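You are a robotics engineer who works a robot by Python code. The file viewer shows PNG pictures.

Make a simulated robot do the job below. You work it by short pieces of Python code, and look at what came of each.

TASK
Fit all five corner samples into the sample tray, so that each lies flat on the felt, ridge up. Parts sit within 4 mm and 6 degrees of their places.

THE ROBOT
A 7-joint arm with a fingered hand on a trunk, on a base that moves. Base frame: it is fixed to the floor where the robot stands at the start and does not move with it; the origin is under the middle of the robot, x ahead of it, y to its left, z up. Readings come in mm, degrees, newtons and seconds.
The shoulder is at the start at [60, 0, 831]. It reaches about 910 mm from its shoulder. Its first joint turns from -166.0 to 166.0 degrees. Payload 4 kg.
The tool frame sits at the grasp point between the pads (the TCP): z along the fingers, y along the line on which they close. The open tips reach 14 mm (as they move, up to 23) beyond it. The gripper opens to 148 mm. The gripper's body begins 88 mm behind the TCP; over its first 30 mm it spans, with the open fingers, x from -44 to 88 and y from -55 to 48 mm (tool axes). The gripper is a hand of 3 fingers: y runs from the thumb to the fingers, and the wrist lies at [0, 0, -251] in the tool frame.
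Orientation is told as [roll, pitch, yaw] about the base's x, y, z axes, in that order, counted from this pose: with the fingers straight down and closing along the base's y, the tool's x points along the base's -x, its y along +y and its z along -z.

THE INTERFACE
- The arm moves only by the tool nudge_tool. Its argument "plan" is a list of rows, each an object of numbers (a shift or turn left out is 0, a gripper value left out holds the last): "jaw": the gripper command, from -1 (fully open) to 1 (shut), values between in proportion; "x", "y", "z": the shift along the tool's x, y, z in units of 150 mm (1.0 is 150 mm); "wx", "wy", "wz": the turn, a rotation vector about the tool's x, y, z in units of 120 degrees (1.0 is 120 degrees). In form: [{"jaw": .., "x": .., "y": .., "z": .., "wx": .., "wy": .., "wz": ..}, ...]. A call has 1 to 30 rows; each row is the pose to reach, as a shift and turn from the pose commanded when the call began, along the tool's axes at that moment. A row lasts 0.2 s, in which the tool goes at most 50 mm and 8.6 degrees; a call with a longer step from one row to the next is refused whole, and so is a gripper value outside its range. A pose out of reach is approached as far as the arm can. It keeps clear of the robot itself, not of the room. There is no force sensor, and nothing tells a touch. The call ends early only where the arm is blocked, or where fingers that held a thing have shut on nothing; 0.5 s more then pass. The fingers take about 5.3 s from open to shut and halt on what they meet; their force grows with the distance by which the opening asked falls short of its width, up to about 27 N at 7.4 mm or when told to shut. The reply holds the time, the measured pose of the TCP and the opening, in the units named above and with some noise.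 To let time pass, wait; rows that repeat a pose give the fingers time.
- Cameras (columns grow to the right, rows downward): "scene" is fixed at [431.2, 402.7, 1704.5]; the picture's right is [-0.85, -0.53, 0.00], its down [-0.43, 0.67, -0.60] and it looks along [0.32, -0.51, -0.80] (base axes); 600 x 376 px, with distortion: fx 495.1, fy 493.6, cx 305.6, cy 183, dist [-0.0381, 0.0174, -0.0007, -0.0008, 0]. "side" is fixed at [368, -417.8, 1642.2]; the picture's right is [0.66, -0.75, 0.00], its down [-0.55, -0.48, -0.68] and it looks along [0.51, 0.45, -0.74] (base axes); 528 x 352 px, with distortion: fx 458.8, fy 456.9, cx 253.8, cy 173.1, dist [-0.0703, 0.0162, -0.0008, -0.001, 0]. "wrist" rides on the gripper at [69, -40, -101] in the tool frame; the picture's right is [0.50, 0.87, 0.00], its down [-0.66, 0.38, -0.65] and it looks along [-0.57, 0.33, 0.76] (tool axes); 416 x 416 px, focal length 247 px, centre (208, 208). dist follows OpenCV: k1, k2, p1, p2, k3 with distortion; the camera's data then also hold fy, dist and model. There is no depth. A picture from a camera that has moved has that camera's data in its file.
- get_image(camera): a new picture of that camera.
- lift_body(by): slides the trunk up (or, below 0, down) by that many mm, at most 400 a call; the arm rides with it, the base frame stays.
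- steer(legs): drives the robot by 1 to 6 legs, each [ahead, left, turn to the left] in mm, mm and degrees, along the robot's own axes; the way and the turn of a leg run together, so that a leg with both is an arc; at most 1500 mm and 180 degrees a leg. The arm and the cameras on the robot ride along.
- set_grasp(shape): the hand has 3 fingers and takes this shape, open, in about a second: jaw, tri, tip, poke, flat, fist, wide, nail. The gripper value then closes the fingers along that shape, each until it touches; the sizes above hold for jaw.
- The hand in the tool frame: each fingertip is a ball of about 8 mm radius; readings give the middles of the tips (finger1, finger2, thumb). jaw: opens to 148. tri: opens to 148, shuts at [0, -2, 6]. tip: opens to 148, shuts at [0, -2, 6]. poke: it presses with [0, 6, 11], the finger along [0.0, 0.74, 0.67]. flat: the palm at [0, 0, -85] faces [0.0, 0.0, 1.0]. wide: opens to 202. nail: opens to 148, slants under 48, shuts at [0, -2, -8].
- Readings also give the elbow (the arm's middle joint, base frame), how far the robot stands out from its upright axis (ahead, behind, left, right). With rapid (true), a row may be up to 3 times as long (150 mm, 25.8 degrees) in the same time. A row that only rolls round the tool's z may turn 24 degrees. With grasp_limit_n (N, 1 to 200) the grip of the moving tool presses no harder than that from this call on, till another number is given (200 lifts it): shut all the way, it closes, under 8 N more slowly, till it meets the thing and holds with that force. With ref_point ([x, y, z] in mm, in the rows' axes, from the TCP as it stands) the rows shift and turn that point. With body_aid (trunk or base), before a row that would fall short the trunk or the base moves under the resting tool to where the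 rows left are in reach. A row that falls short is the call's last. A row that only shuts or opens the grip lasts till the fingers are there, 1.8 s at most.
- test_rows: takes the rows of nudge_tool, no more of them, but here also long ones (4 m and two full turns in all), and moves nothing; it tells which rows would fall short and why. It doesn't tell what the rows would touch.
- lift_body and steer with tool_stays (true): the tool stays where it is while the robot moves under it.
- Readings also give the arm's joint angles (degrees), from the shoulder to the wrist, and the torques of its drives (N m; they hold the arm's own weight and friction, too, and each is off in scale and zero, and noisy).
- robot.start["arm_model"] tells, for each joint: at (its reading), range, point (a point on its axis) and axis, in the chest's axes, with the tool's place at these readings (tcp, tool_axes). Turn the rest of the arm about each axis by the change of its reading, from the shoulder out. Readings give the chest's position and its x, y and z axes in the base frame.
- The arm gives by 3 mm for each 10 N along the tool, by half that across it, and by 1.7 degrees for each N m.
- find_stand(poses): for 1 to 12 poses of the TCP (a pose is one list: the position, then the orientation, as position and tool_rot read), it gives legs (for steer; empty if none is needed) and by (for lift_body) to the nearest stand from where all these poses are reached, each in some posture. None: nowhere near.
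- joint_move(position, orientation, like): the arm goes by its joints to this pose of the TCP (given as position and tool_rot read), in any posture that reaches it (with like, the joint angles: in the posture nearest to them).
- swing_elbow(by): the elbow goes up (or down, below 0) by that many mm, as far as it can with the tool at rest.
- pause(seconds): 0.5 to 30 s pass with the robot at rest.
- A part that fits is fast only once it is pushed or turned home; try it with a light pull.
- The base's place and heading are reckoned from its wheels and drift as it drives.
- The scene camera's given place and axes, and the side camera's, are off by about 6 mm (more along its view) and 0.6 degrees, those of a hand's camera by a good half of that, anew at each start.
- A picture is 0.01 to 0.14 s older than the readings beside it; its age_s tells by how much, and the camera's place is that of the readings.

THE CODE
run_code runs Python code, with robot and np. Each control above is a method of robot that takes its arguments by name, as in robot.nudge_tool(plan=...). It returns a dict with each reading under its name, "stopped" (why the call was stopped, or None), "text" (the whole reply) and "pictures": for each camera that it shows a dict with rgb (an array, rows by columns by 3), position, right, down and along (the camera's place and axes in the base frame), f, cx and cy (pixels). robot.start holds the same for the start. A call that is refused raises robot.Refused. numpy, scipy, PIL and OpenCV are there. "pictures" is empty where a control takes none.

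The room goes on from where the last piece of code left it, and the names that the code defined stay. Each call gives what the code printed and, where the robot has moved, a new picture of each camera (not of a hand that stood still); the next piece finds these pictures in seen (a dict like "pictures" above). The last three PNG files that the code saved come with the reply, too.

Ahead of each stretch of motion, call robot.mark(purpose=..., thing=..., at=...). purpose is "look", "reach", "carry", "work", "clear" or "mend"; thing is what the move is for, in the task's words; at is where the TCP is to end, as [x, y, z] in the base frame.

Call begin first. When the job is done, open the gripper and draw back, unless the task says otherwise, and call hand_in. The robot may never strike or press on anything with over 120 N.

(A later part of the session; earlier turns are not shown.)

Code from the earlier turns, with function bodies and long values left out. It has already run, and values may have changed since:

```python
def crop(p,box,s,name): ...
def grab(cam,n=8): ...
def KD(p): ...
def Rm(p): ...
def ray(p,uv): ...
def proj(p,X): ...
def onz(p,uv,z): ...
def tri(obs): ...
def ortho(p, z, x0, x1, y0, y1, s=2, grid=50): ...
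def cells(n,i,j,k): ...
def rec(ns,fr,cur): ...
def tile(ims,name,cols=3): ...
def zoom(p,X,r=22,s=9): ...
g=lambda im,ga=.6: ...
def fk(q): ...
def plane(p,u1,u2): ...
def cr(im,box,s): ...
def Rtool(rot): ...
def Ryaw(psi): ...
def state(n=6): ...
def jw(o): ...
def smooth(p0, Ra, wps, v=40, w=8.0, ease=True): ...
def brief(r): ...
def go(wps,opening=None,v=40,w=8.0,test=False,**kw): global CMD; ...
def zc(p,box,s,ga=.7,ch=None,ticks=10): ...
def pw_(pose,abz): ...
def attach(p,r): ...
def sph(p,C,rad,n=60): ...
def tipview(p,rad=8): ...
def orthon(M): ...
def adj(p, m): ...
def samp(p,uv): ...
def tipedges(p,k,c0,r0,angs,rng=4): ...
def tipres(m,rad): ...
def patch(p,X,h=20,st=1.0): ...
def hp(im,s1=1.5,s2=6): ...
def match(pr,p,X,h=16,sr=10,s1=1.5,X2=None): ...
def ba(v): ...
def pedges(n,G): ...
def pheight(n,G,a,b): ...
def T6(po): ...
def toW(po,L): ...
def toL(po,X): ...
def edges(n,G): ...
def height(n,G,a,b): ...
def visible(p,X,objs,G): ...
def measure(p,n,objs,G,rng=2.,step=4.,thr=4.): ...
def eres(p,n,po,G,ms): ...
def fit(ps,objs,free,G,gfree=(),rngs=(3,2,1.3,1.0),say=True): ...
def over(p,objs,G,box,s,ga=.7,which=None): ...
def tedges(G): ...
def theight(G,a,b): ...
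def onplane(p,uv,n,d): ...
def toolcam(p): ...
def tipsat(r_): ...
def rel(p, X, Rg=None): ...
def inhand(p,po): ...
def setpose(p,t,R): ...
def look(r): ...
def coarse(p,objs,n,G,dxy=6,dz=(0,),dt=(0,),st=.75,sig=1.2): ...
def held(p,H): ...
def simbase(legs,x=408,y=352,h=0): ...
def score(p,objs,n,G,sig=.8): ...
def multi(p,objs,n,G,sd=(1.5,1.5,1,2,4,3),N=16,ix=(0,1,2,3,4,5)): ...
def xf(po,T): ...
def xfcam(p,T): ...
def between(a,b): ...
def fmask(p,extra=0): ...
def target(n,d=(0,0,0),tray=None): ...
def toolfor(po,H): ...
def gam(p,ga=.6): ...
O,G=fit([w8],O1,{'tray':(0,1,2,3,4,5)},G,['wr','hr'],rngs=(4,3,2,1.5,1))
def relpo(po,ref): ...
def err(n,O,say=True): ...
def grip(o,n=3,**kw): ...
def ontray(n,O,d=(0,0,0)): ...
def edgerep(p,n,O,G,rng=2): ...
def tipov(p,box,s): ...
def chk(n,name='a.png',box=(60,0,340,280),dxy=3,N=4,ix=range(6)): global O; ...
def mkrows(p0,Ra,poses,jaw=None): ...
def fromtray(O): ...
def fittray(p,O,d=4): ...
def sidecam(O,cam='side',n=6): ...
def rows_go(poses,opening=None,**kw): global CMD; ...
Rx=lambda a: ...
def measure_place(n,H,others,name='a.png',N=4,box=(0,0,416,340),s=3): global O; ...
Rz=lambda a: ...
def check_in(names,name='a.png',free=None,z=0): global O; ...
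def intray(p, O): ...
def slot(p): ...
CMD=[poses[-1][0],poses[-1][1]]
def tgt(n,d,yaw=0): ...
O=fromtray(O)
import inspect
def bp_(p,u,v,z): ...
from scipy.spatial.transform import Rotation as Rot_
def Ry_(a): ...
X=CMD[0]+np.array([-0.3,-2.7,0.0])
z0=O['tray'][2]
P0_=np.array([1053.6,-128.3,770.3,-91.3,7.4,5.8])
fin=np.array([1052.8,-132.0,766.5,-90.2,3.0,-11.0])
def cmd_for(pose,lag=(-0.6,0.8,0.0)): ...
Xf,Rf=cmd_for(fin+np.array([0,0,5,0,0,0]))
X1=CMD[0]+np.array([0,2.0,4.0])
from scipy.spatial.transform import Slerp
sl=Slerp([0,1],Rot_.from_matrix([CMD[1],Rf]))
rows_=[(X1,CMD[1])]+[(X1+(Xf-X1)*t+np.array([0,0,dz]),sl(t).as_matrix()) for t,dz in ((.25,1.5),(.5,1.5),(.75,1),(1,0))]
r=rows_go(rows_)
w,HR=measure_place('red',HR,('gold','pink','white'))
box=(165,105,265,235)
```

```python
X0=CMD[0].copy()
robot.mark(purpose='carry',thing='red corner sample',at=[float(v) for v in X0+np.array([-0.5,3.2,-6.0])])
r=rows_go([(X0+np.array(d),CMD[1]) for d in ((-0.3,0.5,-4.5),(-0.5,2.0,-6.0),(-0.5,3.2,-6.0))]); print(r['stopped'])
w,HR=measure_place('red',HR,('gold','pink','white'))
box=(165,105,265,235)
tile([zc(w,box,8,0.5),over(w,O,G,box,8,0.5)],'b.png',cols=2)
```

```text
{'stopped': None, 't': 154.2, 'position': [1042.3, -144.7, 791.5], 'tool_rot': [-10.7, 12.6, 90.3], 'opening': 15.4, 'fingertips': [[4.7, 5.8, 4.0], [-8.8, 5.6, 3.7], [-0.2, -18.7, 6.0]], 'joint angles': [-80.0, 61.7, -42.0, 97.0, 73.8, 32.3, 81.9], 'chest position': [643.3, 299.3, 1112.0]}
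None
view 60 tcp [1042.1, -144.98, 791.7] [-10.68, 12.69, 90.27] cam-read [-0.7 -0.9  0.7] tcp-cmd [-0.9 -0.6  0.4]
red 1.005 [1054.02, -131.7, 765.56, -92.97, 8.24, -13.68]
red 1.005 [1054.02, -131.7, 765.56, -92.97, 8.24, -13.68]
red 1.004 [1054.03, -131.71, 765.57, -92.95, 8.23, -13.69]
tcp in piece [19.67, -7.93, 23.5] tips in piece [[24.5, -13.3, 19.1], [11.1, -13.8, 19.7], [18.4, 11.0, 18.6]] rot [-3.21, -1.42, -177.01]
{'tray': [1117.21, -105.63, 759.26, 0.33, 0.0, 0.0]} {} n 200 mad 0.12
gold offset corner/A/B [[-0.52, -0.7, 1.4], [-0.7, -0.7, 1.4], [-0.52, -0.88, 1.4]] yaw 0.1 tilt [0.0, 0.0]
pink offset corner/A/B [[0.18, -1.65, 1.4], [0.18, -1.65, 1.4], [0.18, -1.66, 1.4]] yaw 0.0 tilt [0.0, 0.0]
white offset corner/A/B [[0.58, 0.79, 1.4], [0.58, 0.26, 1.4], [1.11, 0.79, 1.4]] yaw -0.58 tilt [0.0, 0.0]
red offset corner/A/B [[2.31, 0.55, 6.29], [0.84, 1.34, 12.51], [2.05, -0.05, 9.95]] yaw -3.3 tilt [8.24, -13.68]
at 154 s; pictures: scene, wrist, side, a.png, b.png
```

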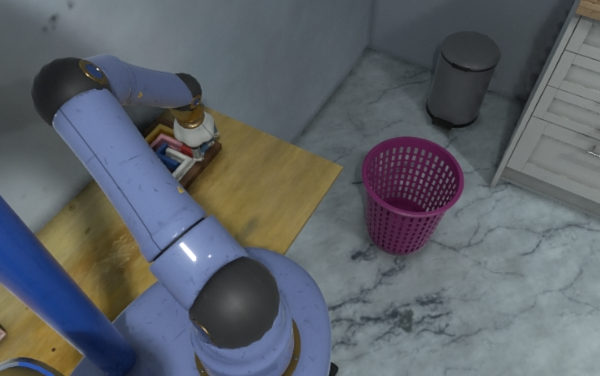

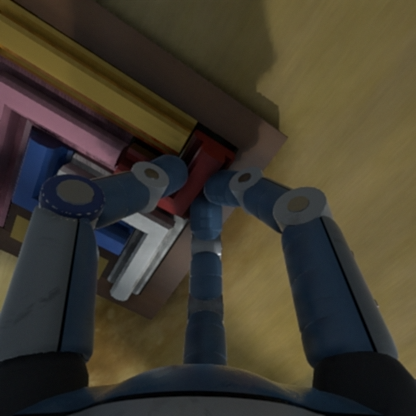

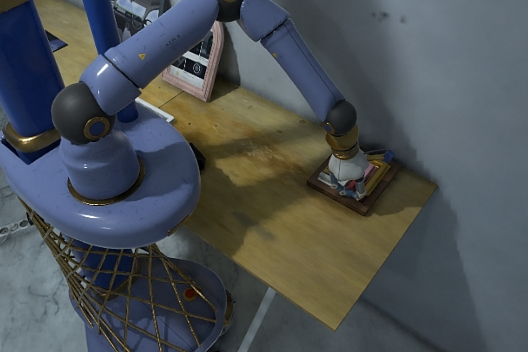

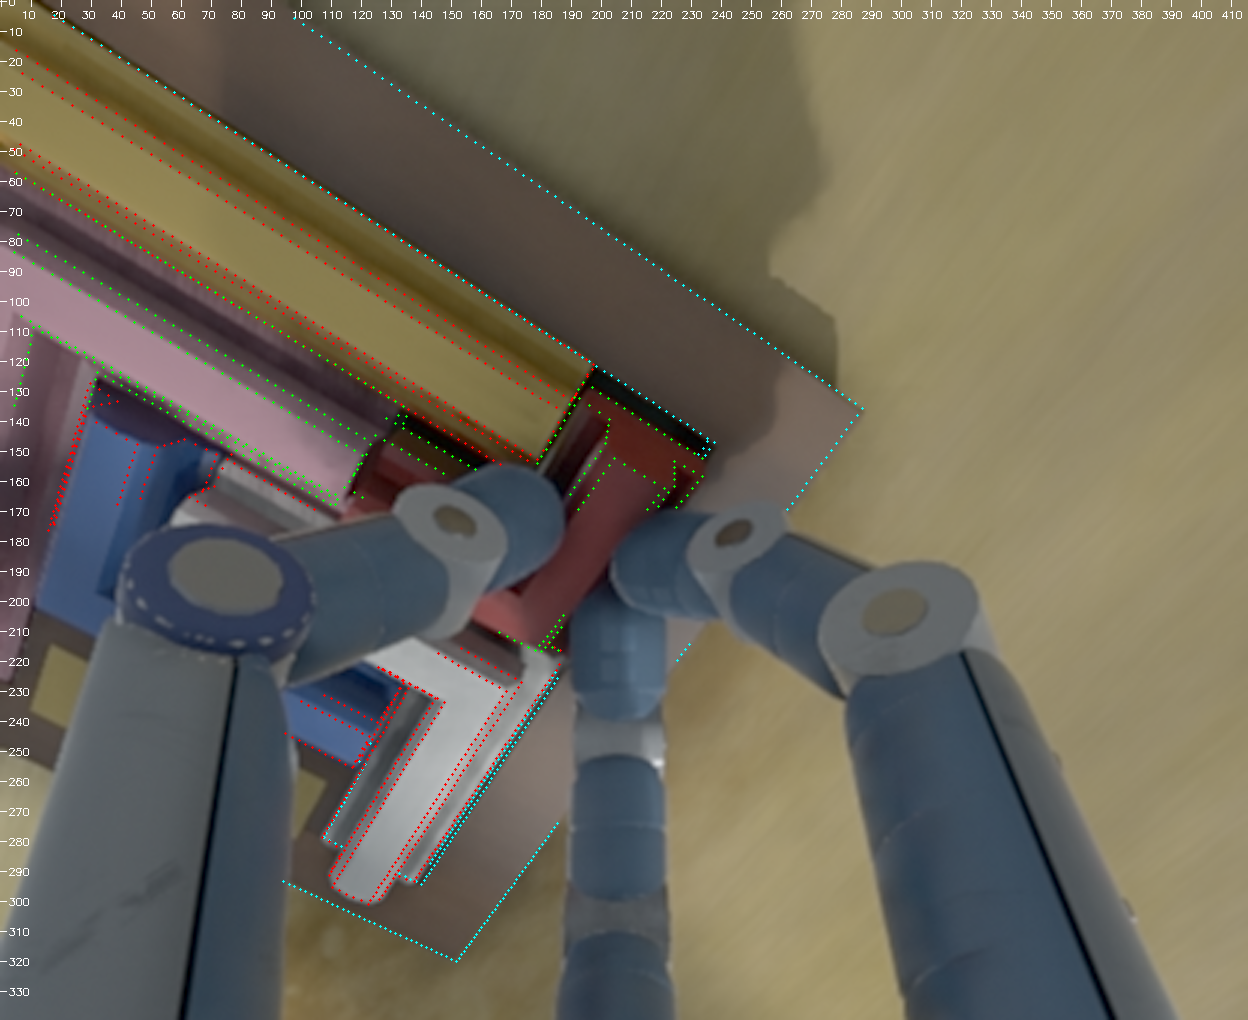

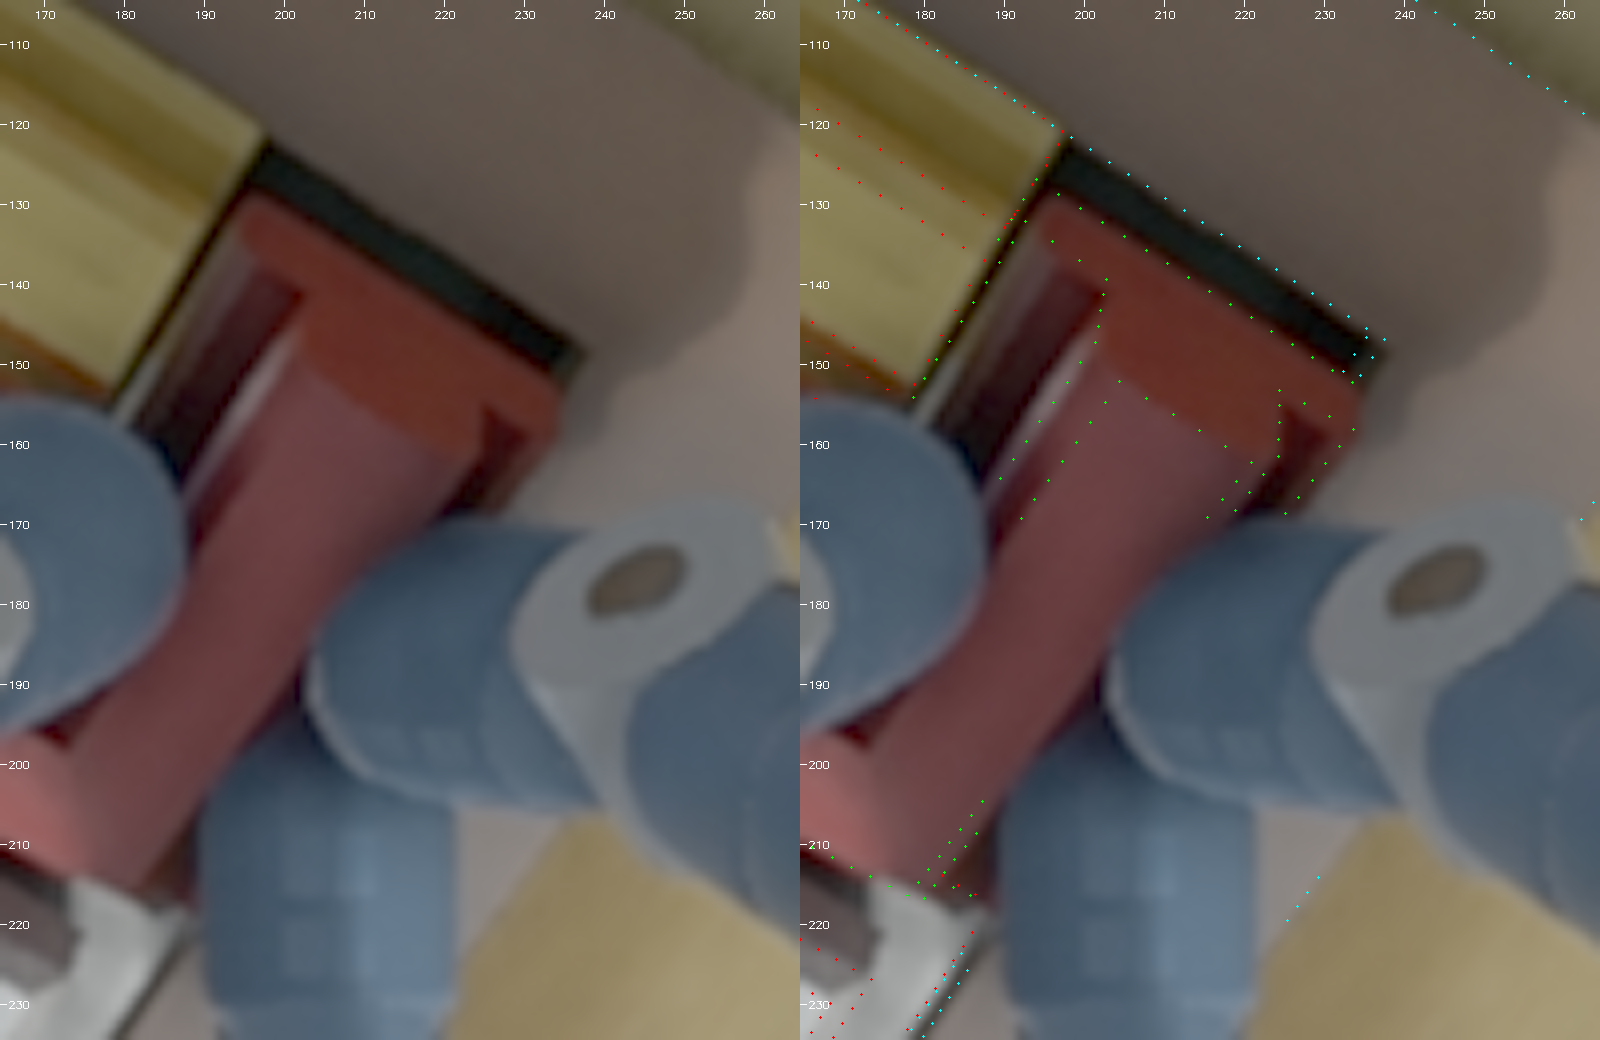

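```python
robot.mark(purpose='clear',thing='red corner sample',at=[float(v) for v in CMD[0]+np.array([0,0,25])])
r=grip(23,3); print(r['stopped'])
res=check_in(('gold','pink','white','red'),free='red')
```

```text
{'stopped': None, 't': 155.6, 'position': [1042.2, -144.6, 791.4], 'tool_rot': [-10.7, 12.5, 90.3], 'opening': 22.8, 'fingertips': [[16.4, 10.2, 5.6], [-15.9, 9.5, 5.8], [0.4, -20.5, 6.2]], 'joint angles': [-79.9, 61.8, -42.0, 97.0, 73.8, 32.3, 81.9], 'chest position': [643.4, 299.2, 1112.0]}
None
view 61 tcp [1042.02, -144.9, 791.56] [-10.67, 12.61, 90.27] cam-read [-0.6 -1.   0.5] tcp-cmd [-1.  -0.5  0.3]
{'tray': [1117.27, -106.21, 759.17, 0.38, 0.0, 0.0]} {} n 213 mad 0.12
red 0.946 [1051.98, -134.03, 766.8, -89.76, 1.27, 3.65]
red 0.919 [1051.83, -133.86, 765.44, -89.59, 1.05, -0.89]
red 0.909 [1050.99, -134.72, 767.51, -88.77, -2.39, -6.26]
tcp in piece [9.22, -9.45, 25.61] tips in piece [[27.0, -18.5, 23.3], [-3.9, -18.0, 14.2], [10.2, 11.8, 23.1]] rot [-9.35, 16.26, -179.6]
gold offset corner/A/B [[-0.39, -0.77, 1.4], [-0.45, -0.77, 1.4], [-0.39, -0.84, 1.4]] yaw 0.04 tilt [0.0, 0.0]
pink offset corner/A/B [[0.04, -1.74, 1.4], [0.12, -1.74, 1.4], [0.04, -1.69, 1.4]] yaw -0.06 tilt [0.0, 0.0]
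white offset corner/A/B [[0.6, 0.68, 1.4], [0.6, 0.23, 1.4], [1.04, 0.68, 1.4]] yaw -0.49 tilt [0.0, 0.0]
red offset corner/A/B [[0.18, -1.13, 7.63], [0.12, -1.07, 5.96], [0.18, -1.23, 8.21]] yaw -0.14 tilt [1.27, 3.65]
at 156 s; pictures: scene, wrist, side, a.png
```

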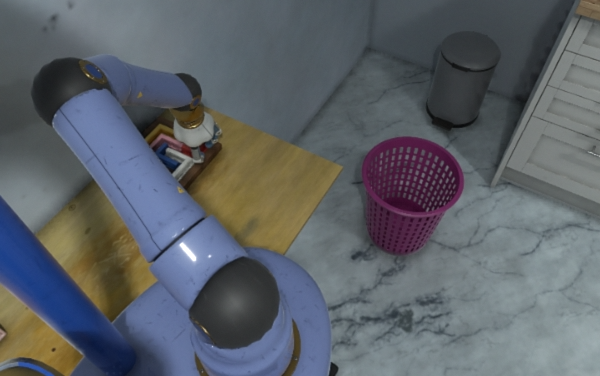

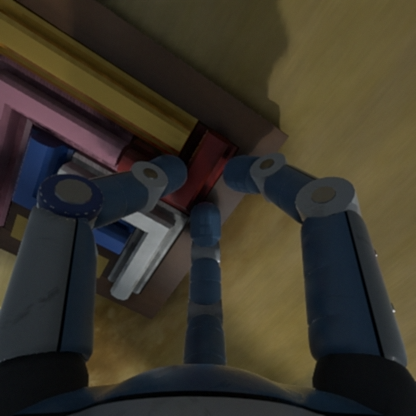

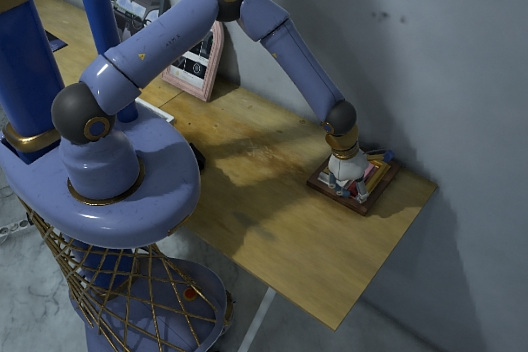

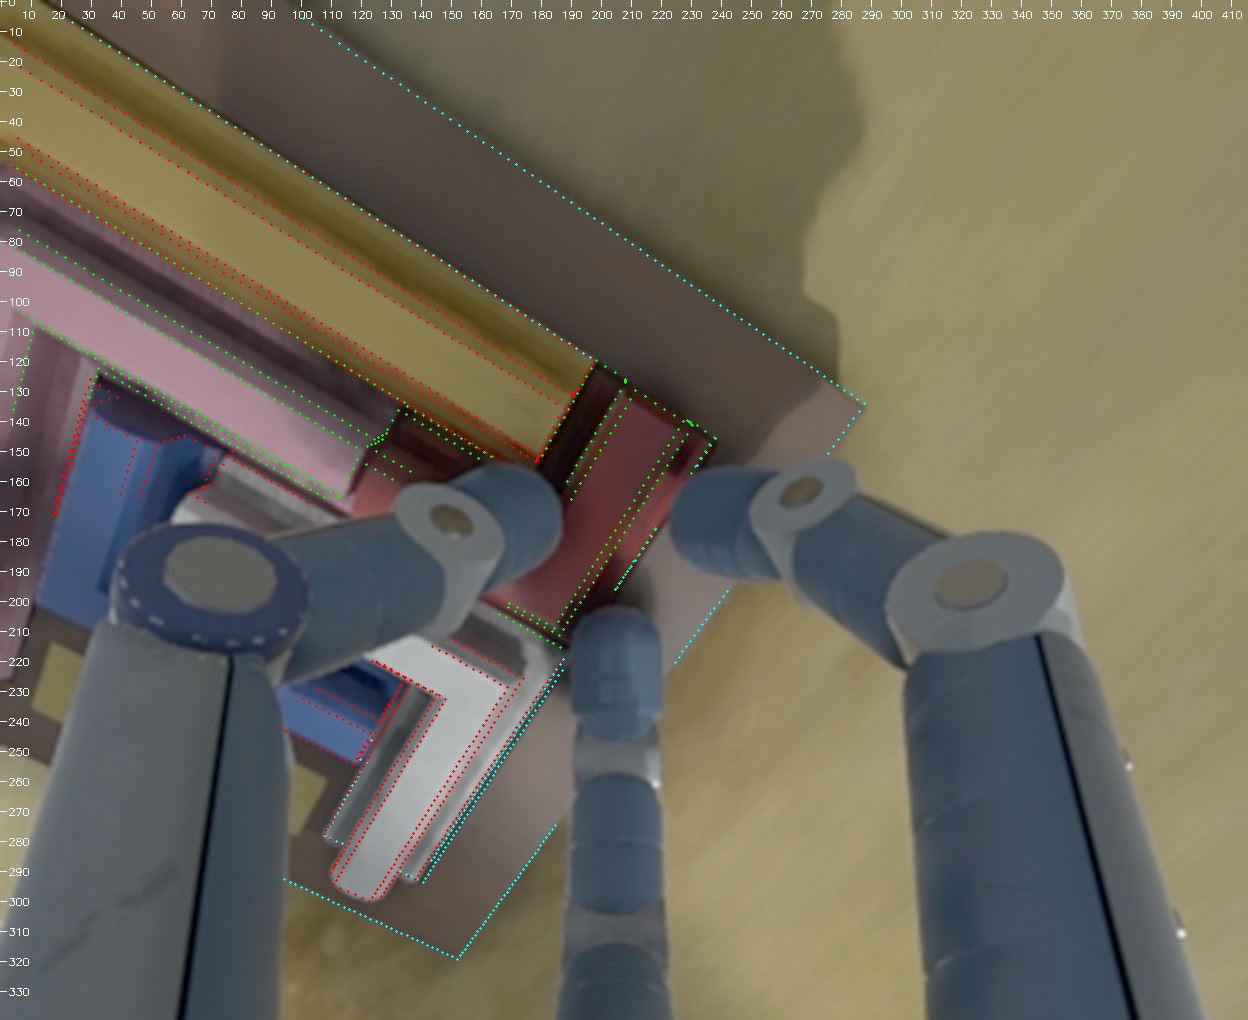

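```python
w=res if isinstance(res,dict) else look(r)
O2=dict(O); O2['red']=np.array(target('red',(0,0,1.4)))
po=multi(w,O2,'red',G,sd=(.7,.7,.7,1,1.5,1.5),N=10)
O2['red']=po; err('red',O2)
box=(105,105,255,235)
tile([zc(w,box,6,0.45),over(w,O2,G,box,6,0.45)],'a.png',cols=2)
```

```text
red 0.961 [1052.42, -134.73, 766.99, 269.66, 1.76, -7.3]
red 0.946 [1051.97, -134.03, 766.78, 270.24, 1.23, 3.64]
red 0.946 [1051.97, -134.03, 766.78, 270.24, 1.23, 3.64]
Traceback (most recent call last):
  File "code102", line 4, in <module>
    O2['red']=po; err('red',O2)
                  ~~~^^^^^^^^^^
  File "code37", line 8, in err
    e=toL(O['tray'],toW(O[n],L))-toL(O['tray'],toW(target(n,tray=np.r_[O['tray'][:4],0,0]),L))
                    ~~~^^^^^^^^
  File "code20", line 23, in toW
    def toW(po,L): t,R=T6(po);return np.asarray(L,float)@R.T+t
                       ~~^^^^
  File "code20", line 22, in T6
    po=list(po)+[0,0];return np.array(po[:3],float),Ro.from_euler('xyz',[po[4],po[5],po[3]],degrees=True).as_matrix()
                             ~~~~~~~~^^^^^^^^^^^^^^
ValueError: could not convert string to float: 'blue'
at 156 s; pictures: none, as the robot has not moved
```

```python
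O2=dict(O); O2['red']=np.array(target('red',(0,0,1.4))); print(O2['red'],O['tray'],w['position'])
O3=multi(w,O2,'red',G,sd=(.7,.7,0,1,0,0),N=5,ix=(0,1,3)); err('red',O3)
box=(105,105,255,235)
tile([zc(w,box,6,0.45),over(w,O3,G,box,6,0.45)],'a.png',cols=2)
def avg(cam,n=6):
    ps=[robot.get_image(camera=cam)['pictures'][cam] for _ in range(n)]
    p=dict(ps[0]); p['f32']=np.mean([q['rgb'].astype(np.float32) for q in ps],0); p['rgb']=p['f32'].astype(np.uint8); return p
sc_=avg('scene'); si_=avg('side')
tile([zc(sc_,(135,105,235,195),9,0.6),zc(si_,(305,135,405,225),9,0.6)],'b.png',cols=2)
```

```text
[1051.8 -132.9  760.6  270.4    0.     0. ] [1117.3 -106.2  759.2    0.4    0.     0. ] [1061.1 -189.4  910.1]
red 0.788 [1050.95, -132.87, 760.57, 270.53, 0.0, 0.0]
red 0.788 [1050.95, -132.87, 760.57, 270.53, 0.0, 0.0]
red 0.788 [1050.95, -132.87, 760.57, 270.53, 0.0, 0.0]
red offset corner/A/B [[-0.84, 0.05, 1.4], [-0.78, 0.05, 1.4], [-0.84, 0.12, 1.4]] yaw 0.15 tilt [0.0, 0.0]
at 156 s; pictures: a.png, b.png
```

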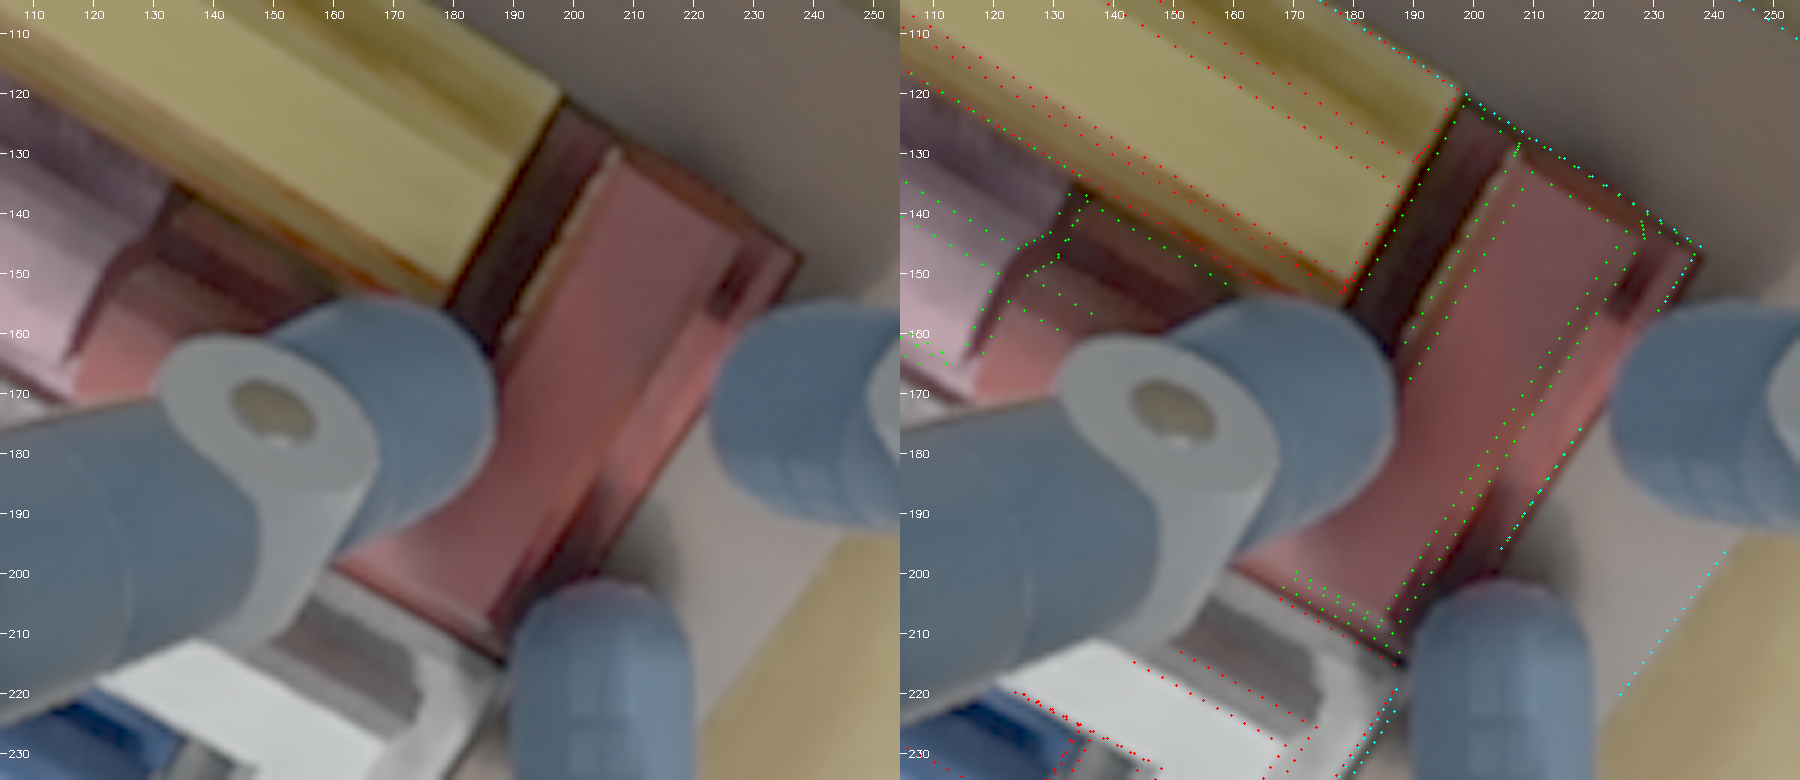

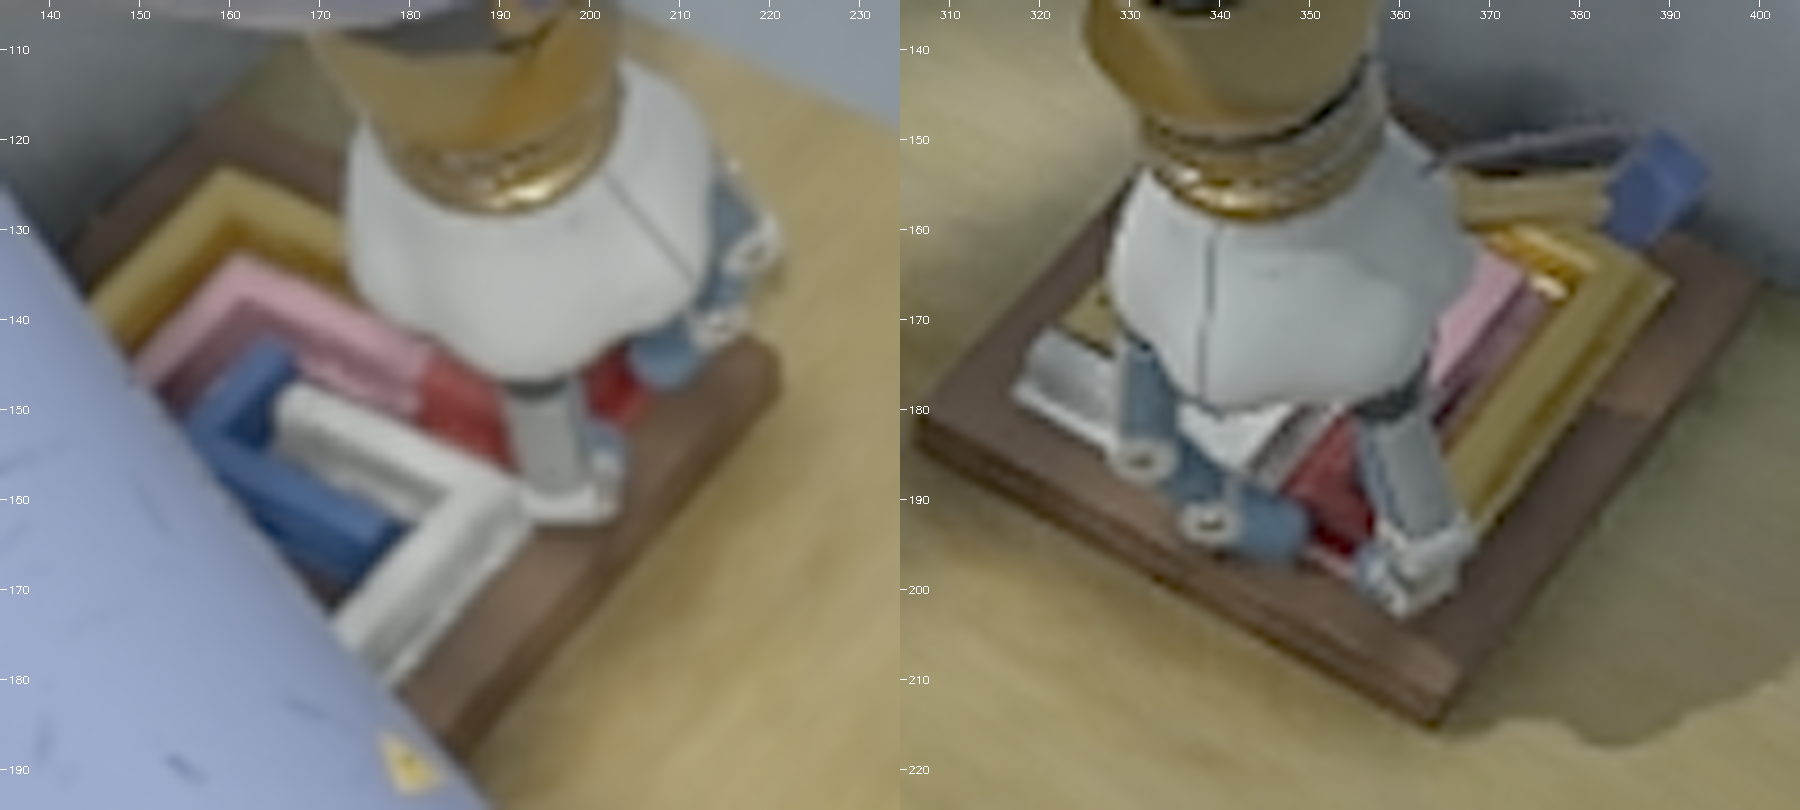

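```python
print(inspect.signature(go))
O['red']=O3['red']
X0=CMD[0].copy(); R0_=CMD[1].copy()
Xe=np.array([1020.,-205.,915.]); Re=Rz(-20)@R0_ if np.allclose(Rz(90)@np.array([1,0,0]),[0,1,0]) else None
sl=Slerp([0,1],Rot_.from_matrix([R0_,Re]))
pts=[(X0+np.array([-0.5,0.5,7]),R0_),(X0+np.array([-1,0,20]),R0_)]
Xa=pts[-1][0]
for t in np.linspace(0,1,8)[1:]:
    s_=t**1.5
    pts.append((np.array([Xa[0]+(Xe[0]-Xa[0])*s_,Xa[1]+(Xe[1]-Xa[1])*s_,Xa[2]+(Xe[2]-Xa[2])*t]),sl(t).as_matrix()))
def mkrows(pts):
    out=[]
    for X,R_ in pts:
        d=CMD[1].T@(X-CMD[0])/150; wv=np.degrees(Rot_.from_matrix(CMD[1].T@R_).as_rotvec())/120
        out.append(dict(x=float(d[0]),y=float(d[1]),z=float(d[2]),wx=float(wv[0]),wy=float(wv[1]),wz=float(wv[2])))
    return out
plan=mkrows(pts)
for k in plan[2:]: k['jaw']=-1.0
t_=robot.test_rows(plan=plan); print(t_['text'][:400])
print(CMD[1][:,2], plan[0], plan[-1])
```

```text
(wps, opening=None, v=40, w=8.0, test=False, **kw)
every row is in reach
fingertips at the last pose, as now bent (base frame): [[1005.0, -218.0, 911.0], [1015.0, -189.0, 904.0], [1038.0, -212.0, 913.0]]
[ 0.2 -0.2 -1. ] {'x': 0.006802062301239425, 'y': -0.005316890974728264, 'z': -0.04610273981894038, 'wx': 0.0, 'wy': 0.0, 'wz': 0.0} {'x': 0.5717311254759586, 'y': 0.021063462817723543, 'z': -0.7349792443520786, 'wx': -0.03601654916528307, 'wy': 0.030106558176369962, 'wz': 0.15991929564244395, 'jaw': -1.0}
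at 156 s; pictures: scene, wrist, side
```

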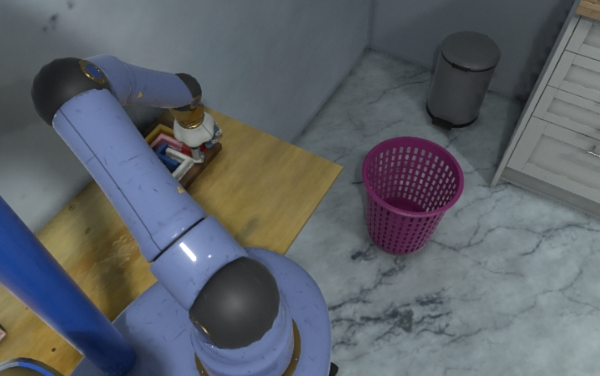

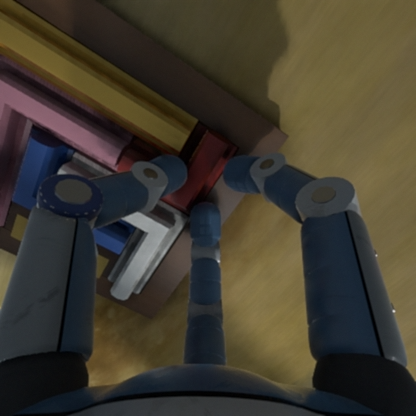

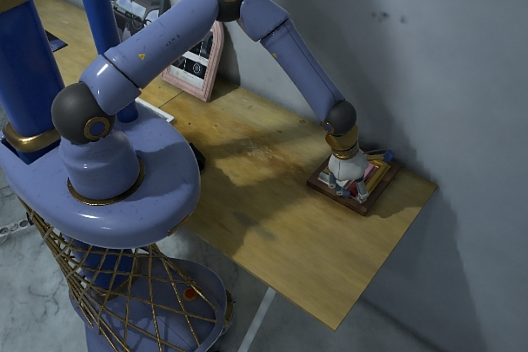

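```python
robot.mark(purpose='clear',thing='red corner sample',at=[float(v) for v in Xe])
r=robot.nudge_tool(plan=plan); CMD[0]=Xe.copy(); CMD[1]=Re.copy()
print(r['text'][:700])
w=look(r)
O=fromtray(O) if False else O
box=(0,60,330,416)
tile([zc(w,box,3,0.6),over(w,O,G,box,3,0.6)],'a.png',cols=2)
sc_=avg('scene'); si_=avg('side')
tile([zc(sc_,(125,105,235,205),8,0.6),zc(si_,(300,125,410,225),8,0.6)],'b.png',cols=2)
```

```text
t: 157.9
position: [1020.6, -205.5, 915.1]
tool_rot: [-10.5, 12.5, 70.7]
opening: 147.4
shape: jaw
fingertips: [[71.1, 41.5, 6.2], [-71.2, 41.1, 5.3], [-0.3, -81.3, 5.3]]
joint angles: [-82.8, 58.8, -60.4, 89.1, 60.0, 50.0, 112.5]
joint torques: [-0.54, -16.09, -6.29, -3.8, 0.11, -0.5, 0.01]
elbow: [926.6, 156.5, 1272.0]
joints allow a turn about the tool's z of: [60.0, -360.0]
trunk travel left (down, up): [-547.0, 43.0]
robot x, y, heading: [645.0, 302.2, -92.6]
stands out: [558.0, 332.0, 493.0, 299.0]
chest position: [643.4, 299.3, 1111.7]
chest axes: [[-0.0496, -0.9988, 0.0], [0.9988, -0.0496, -0.0002], [0.0002, 0.0, 1.0]]
view 62 tcp [1020.13, -205.57, 915.03] [-10.55, 12.45, 70.66] cam-read [-1.6 -0.2 -0.2] tcp-cmd [ 0.1 -0.6  0. ]
at 158 s; pictures: scene, wrist, side, a.png, b.png
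```

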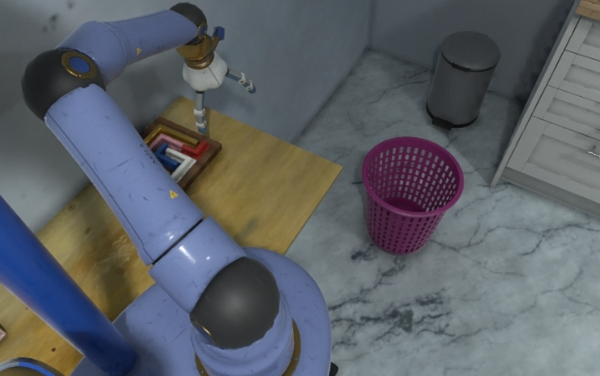

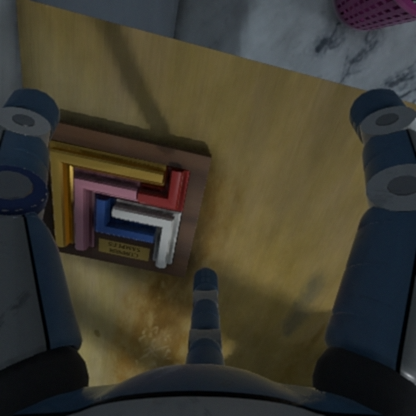

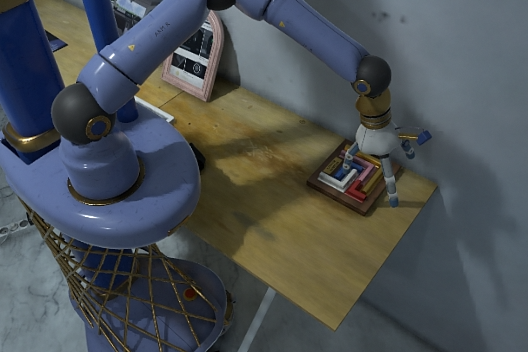

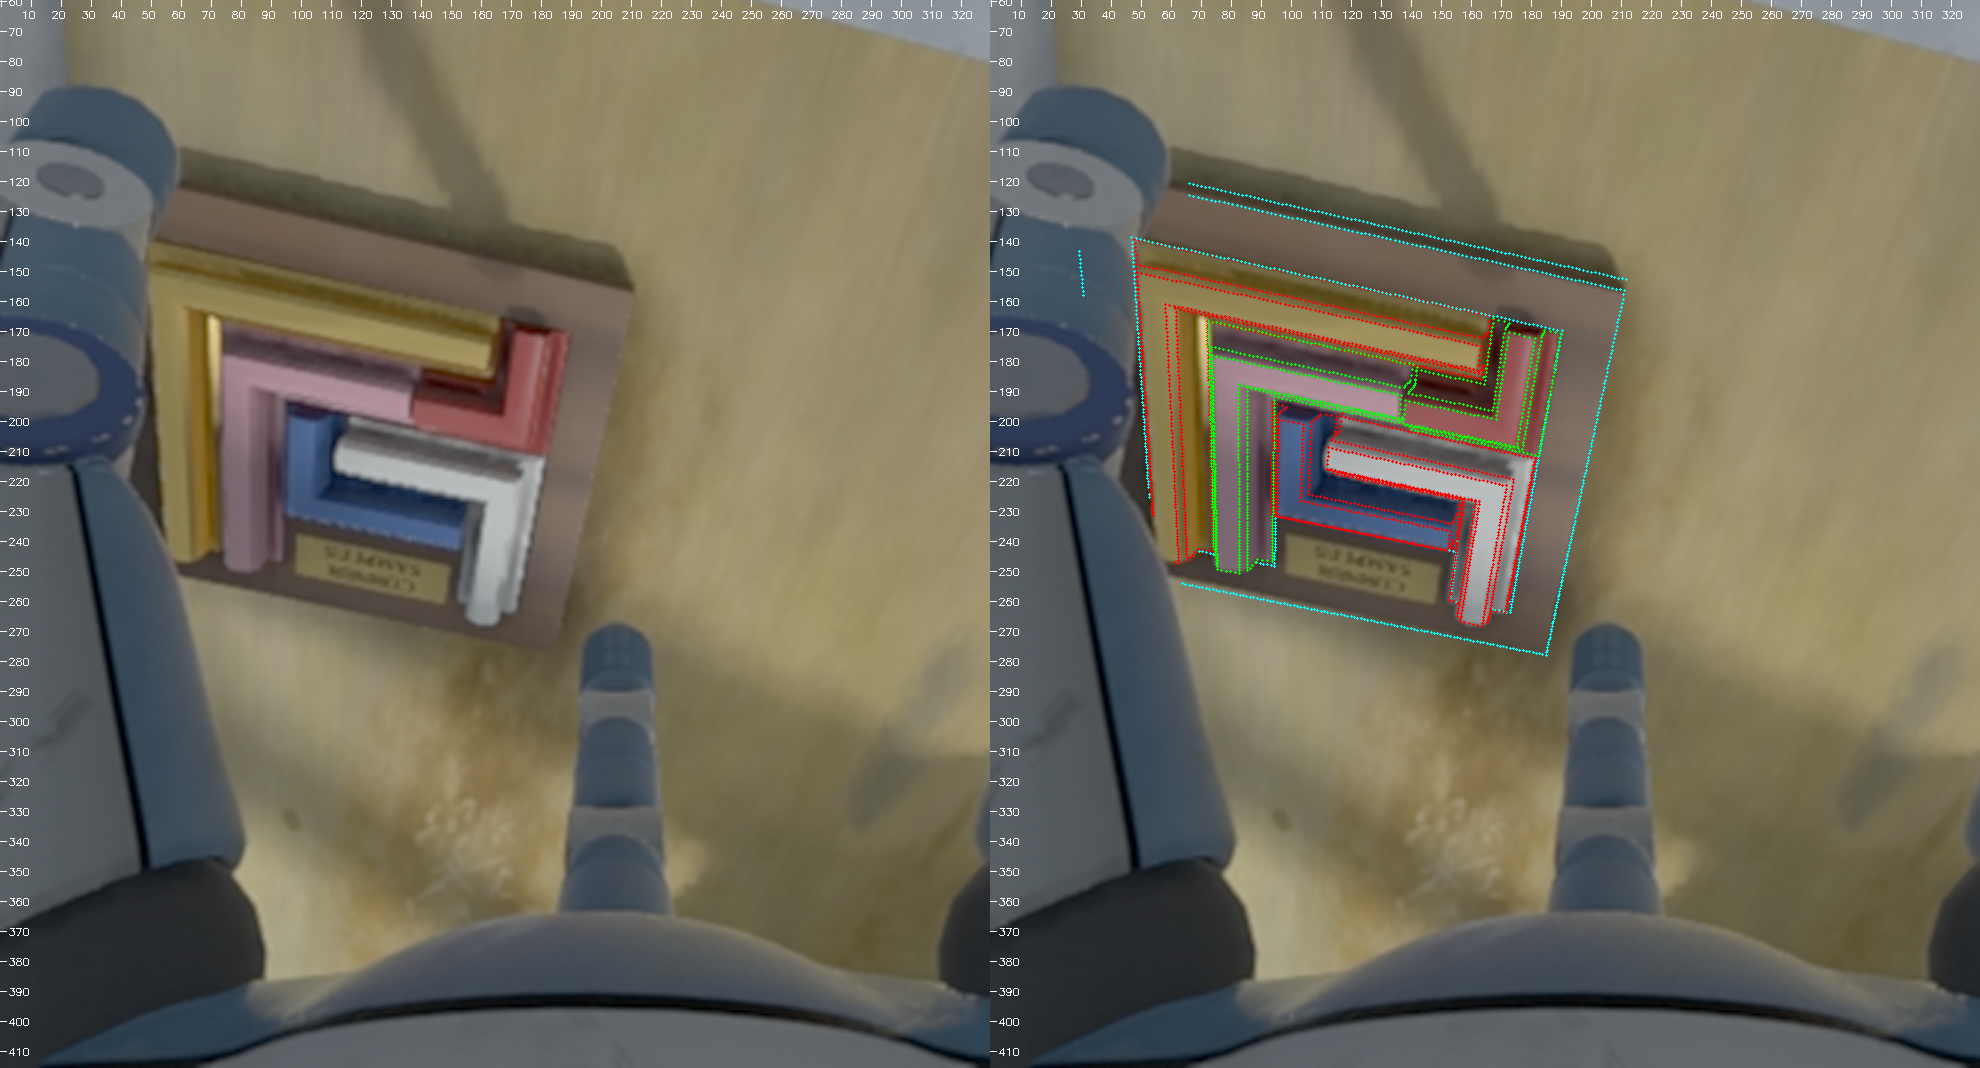

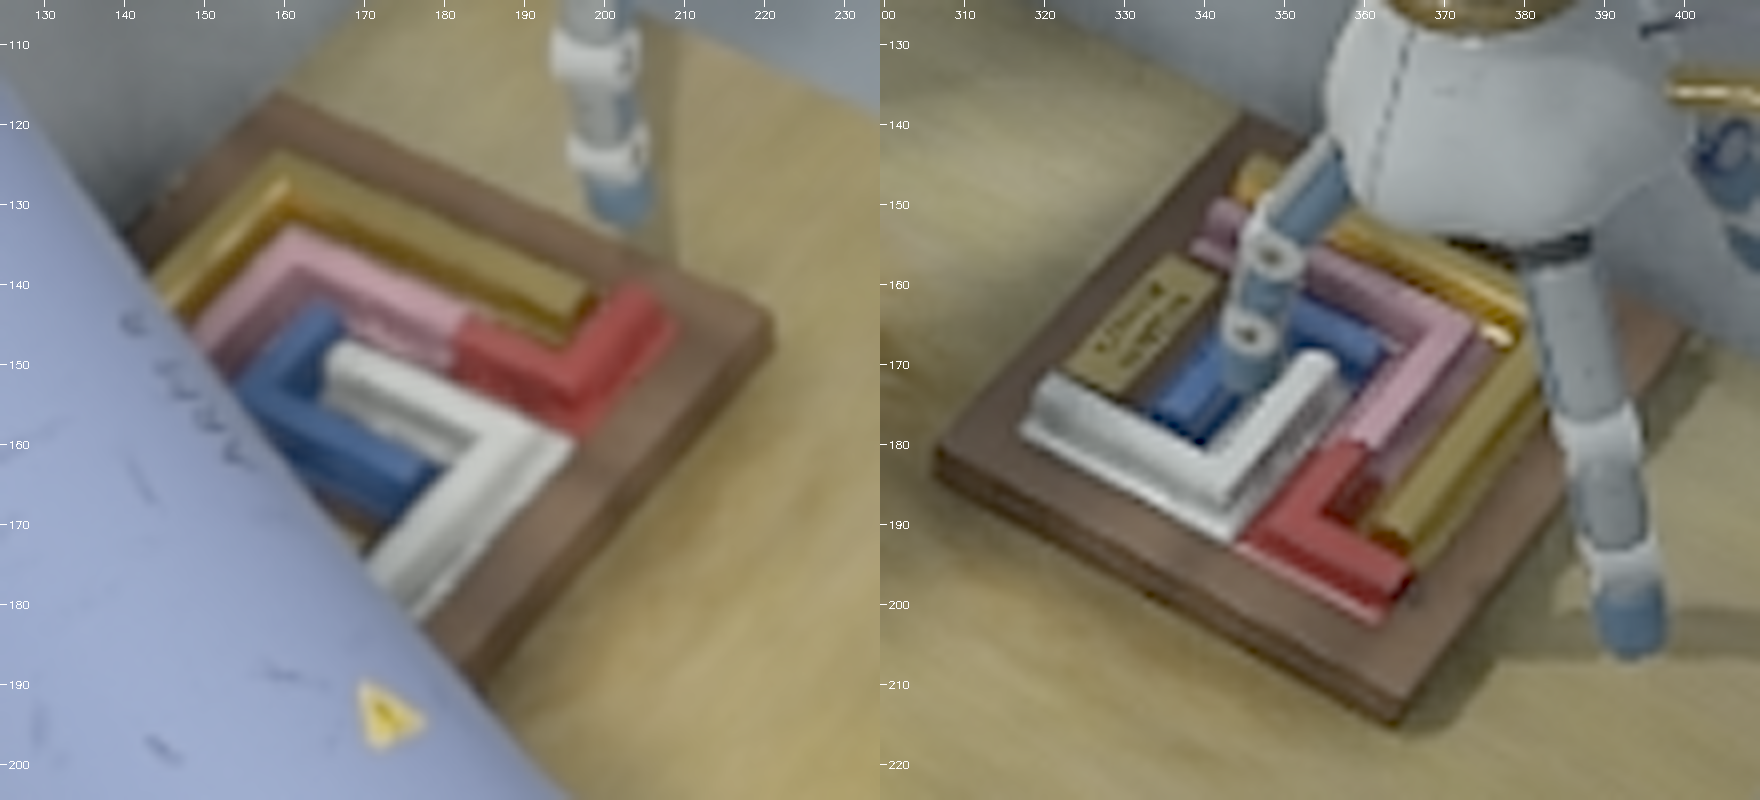

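```python
res=check_in(('gold','pink','blue','white','red'))
w=res
box=(35,115,220,285)
tile([zc(w,box,5,0.5),over(w,O,G,box,5,0.5)],'a.png',cols=2)
try:
    s_=sidecam(O)
    box=(300,130,405,222)
    tile([zc(s_,box,9,0.6),over(s_,O,G,box,9,0.6)],'b.png',cols=2)
except Exception as e: print('side',e)
```

```text
view 63 tcp [1020.13, -205.57, 915.03] [-10.55, 12.45, 70.66] cam-read [-1.6 -0.2 -0.2] tcp-cmd [ 0.1 -0.6  0. ]
{'tray': [1118.99, -105.71, 756.48, -0.26, 0.0, 0.0]} {} n 319 mad 0.07
gold offset corner/A/B [[-0.25, 0.5, 1.4], [-1.52, 0.5, 1.4], [-0.24, -0.77, 1.4]] yaw 0.69 tilt [0.0, 0.0]
pink offset corner/A/B [[-0.25, -1.05, 1.4], [-0.73, -1.05, 1.4], [-0.25, -1.37, 1.4]] yaw 0.35 tilt [0.0, 0.0]
blue offset corner/A/B [[0.45, 1.16, 1.4], [0.45, 0.82, 1.4], [0.62, 1.16, 1.4]] yaw 0.37 tilt [0.0, 0.0]
white offset corner/A/B [[-0.28, 1.18, 1.4], [-0.28, 1.56, 1.4], [-0.66, 1.18, 1.4]] yaw 0.42 tilt [0.0, 0.0]
red offset corner/A/B [[-1.35, 1.06, 1.4], [-1.0, 1.07, 1.4], [-1.35, 1.42, 1.4]] yaw 0.77 tilt [0.0, 0.0]
at 158 s; pictures: a.png, b.png
```

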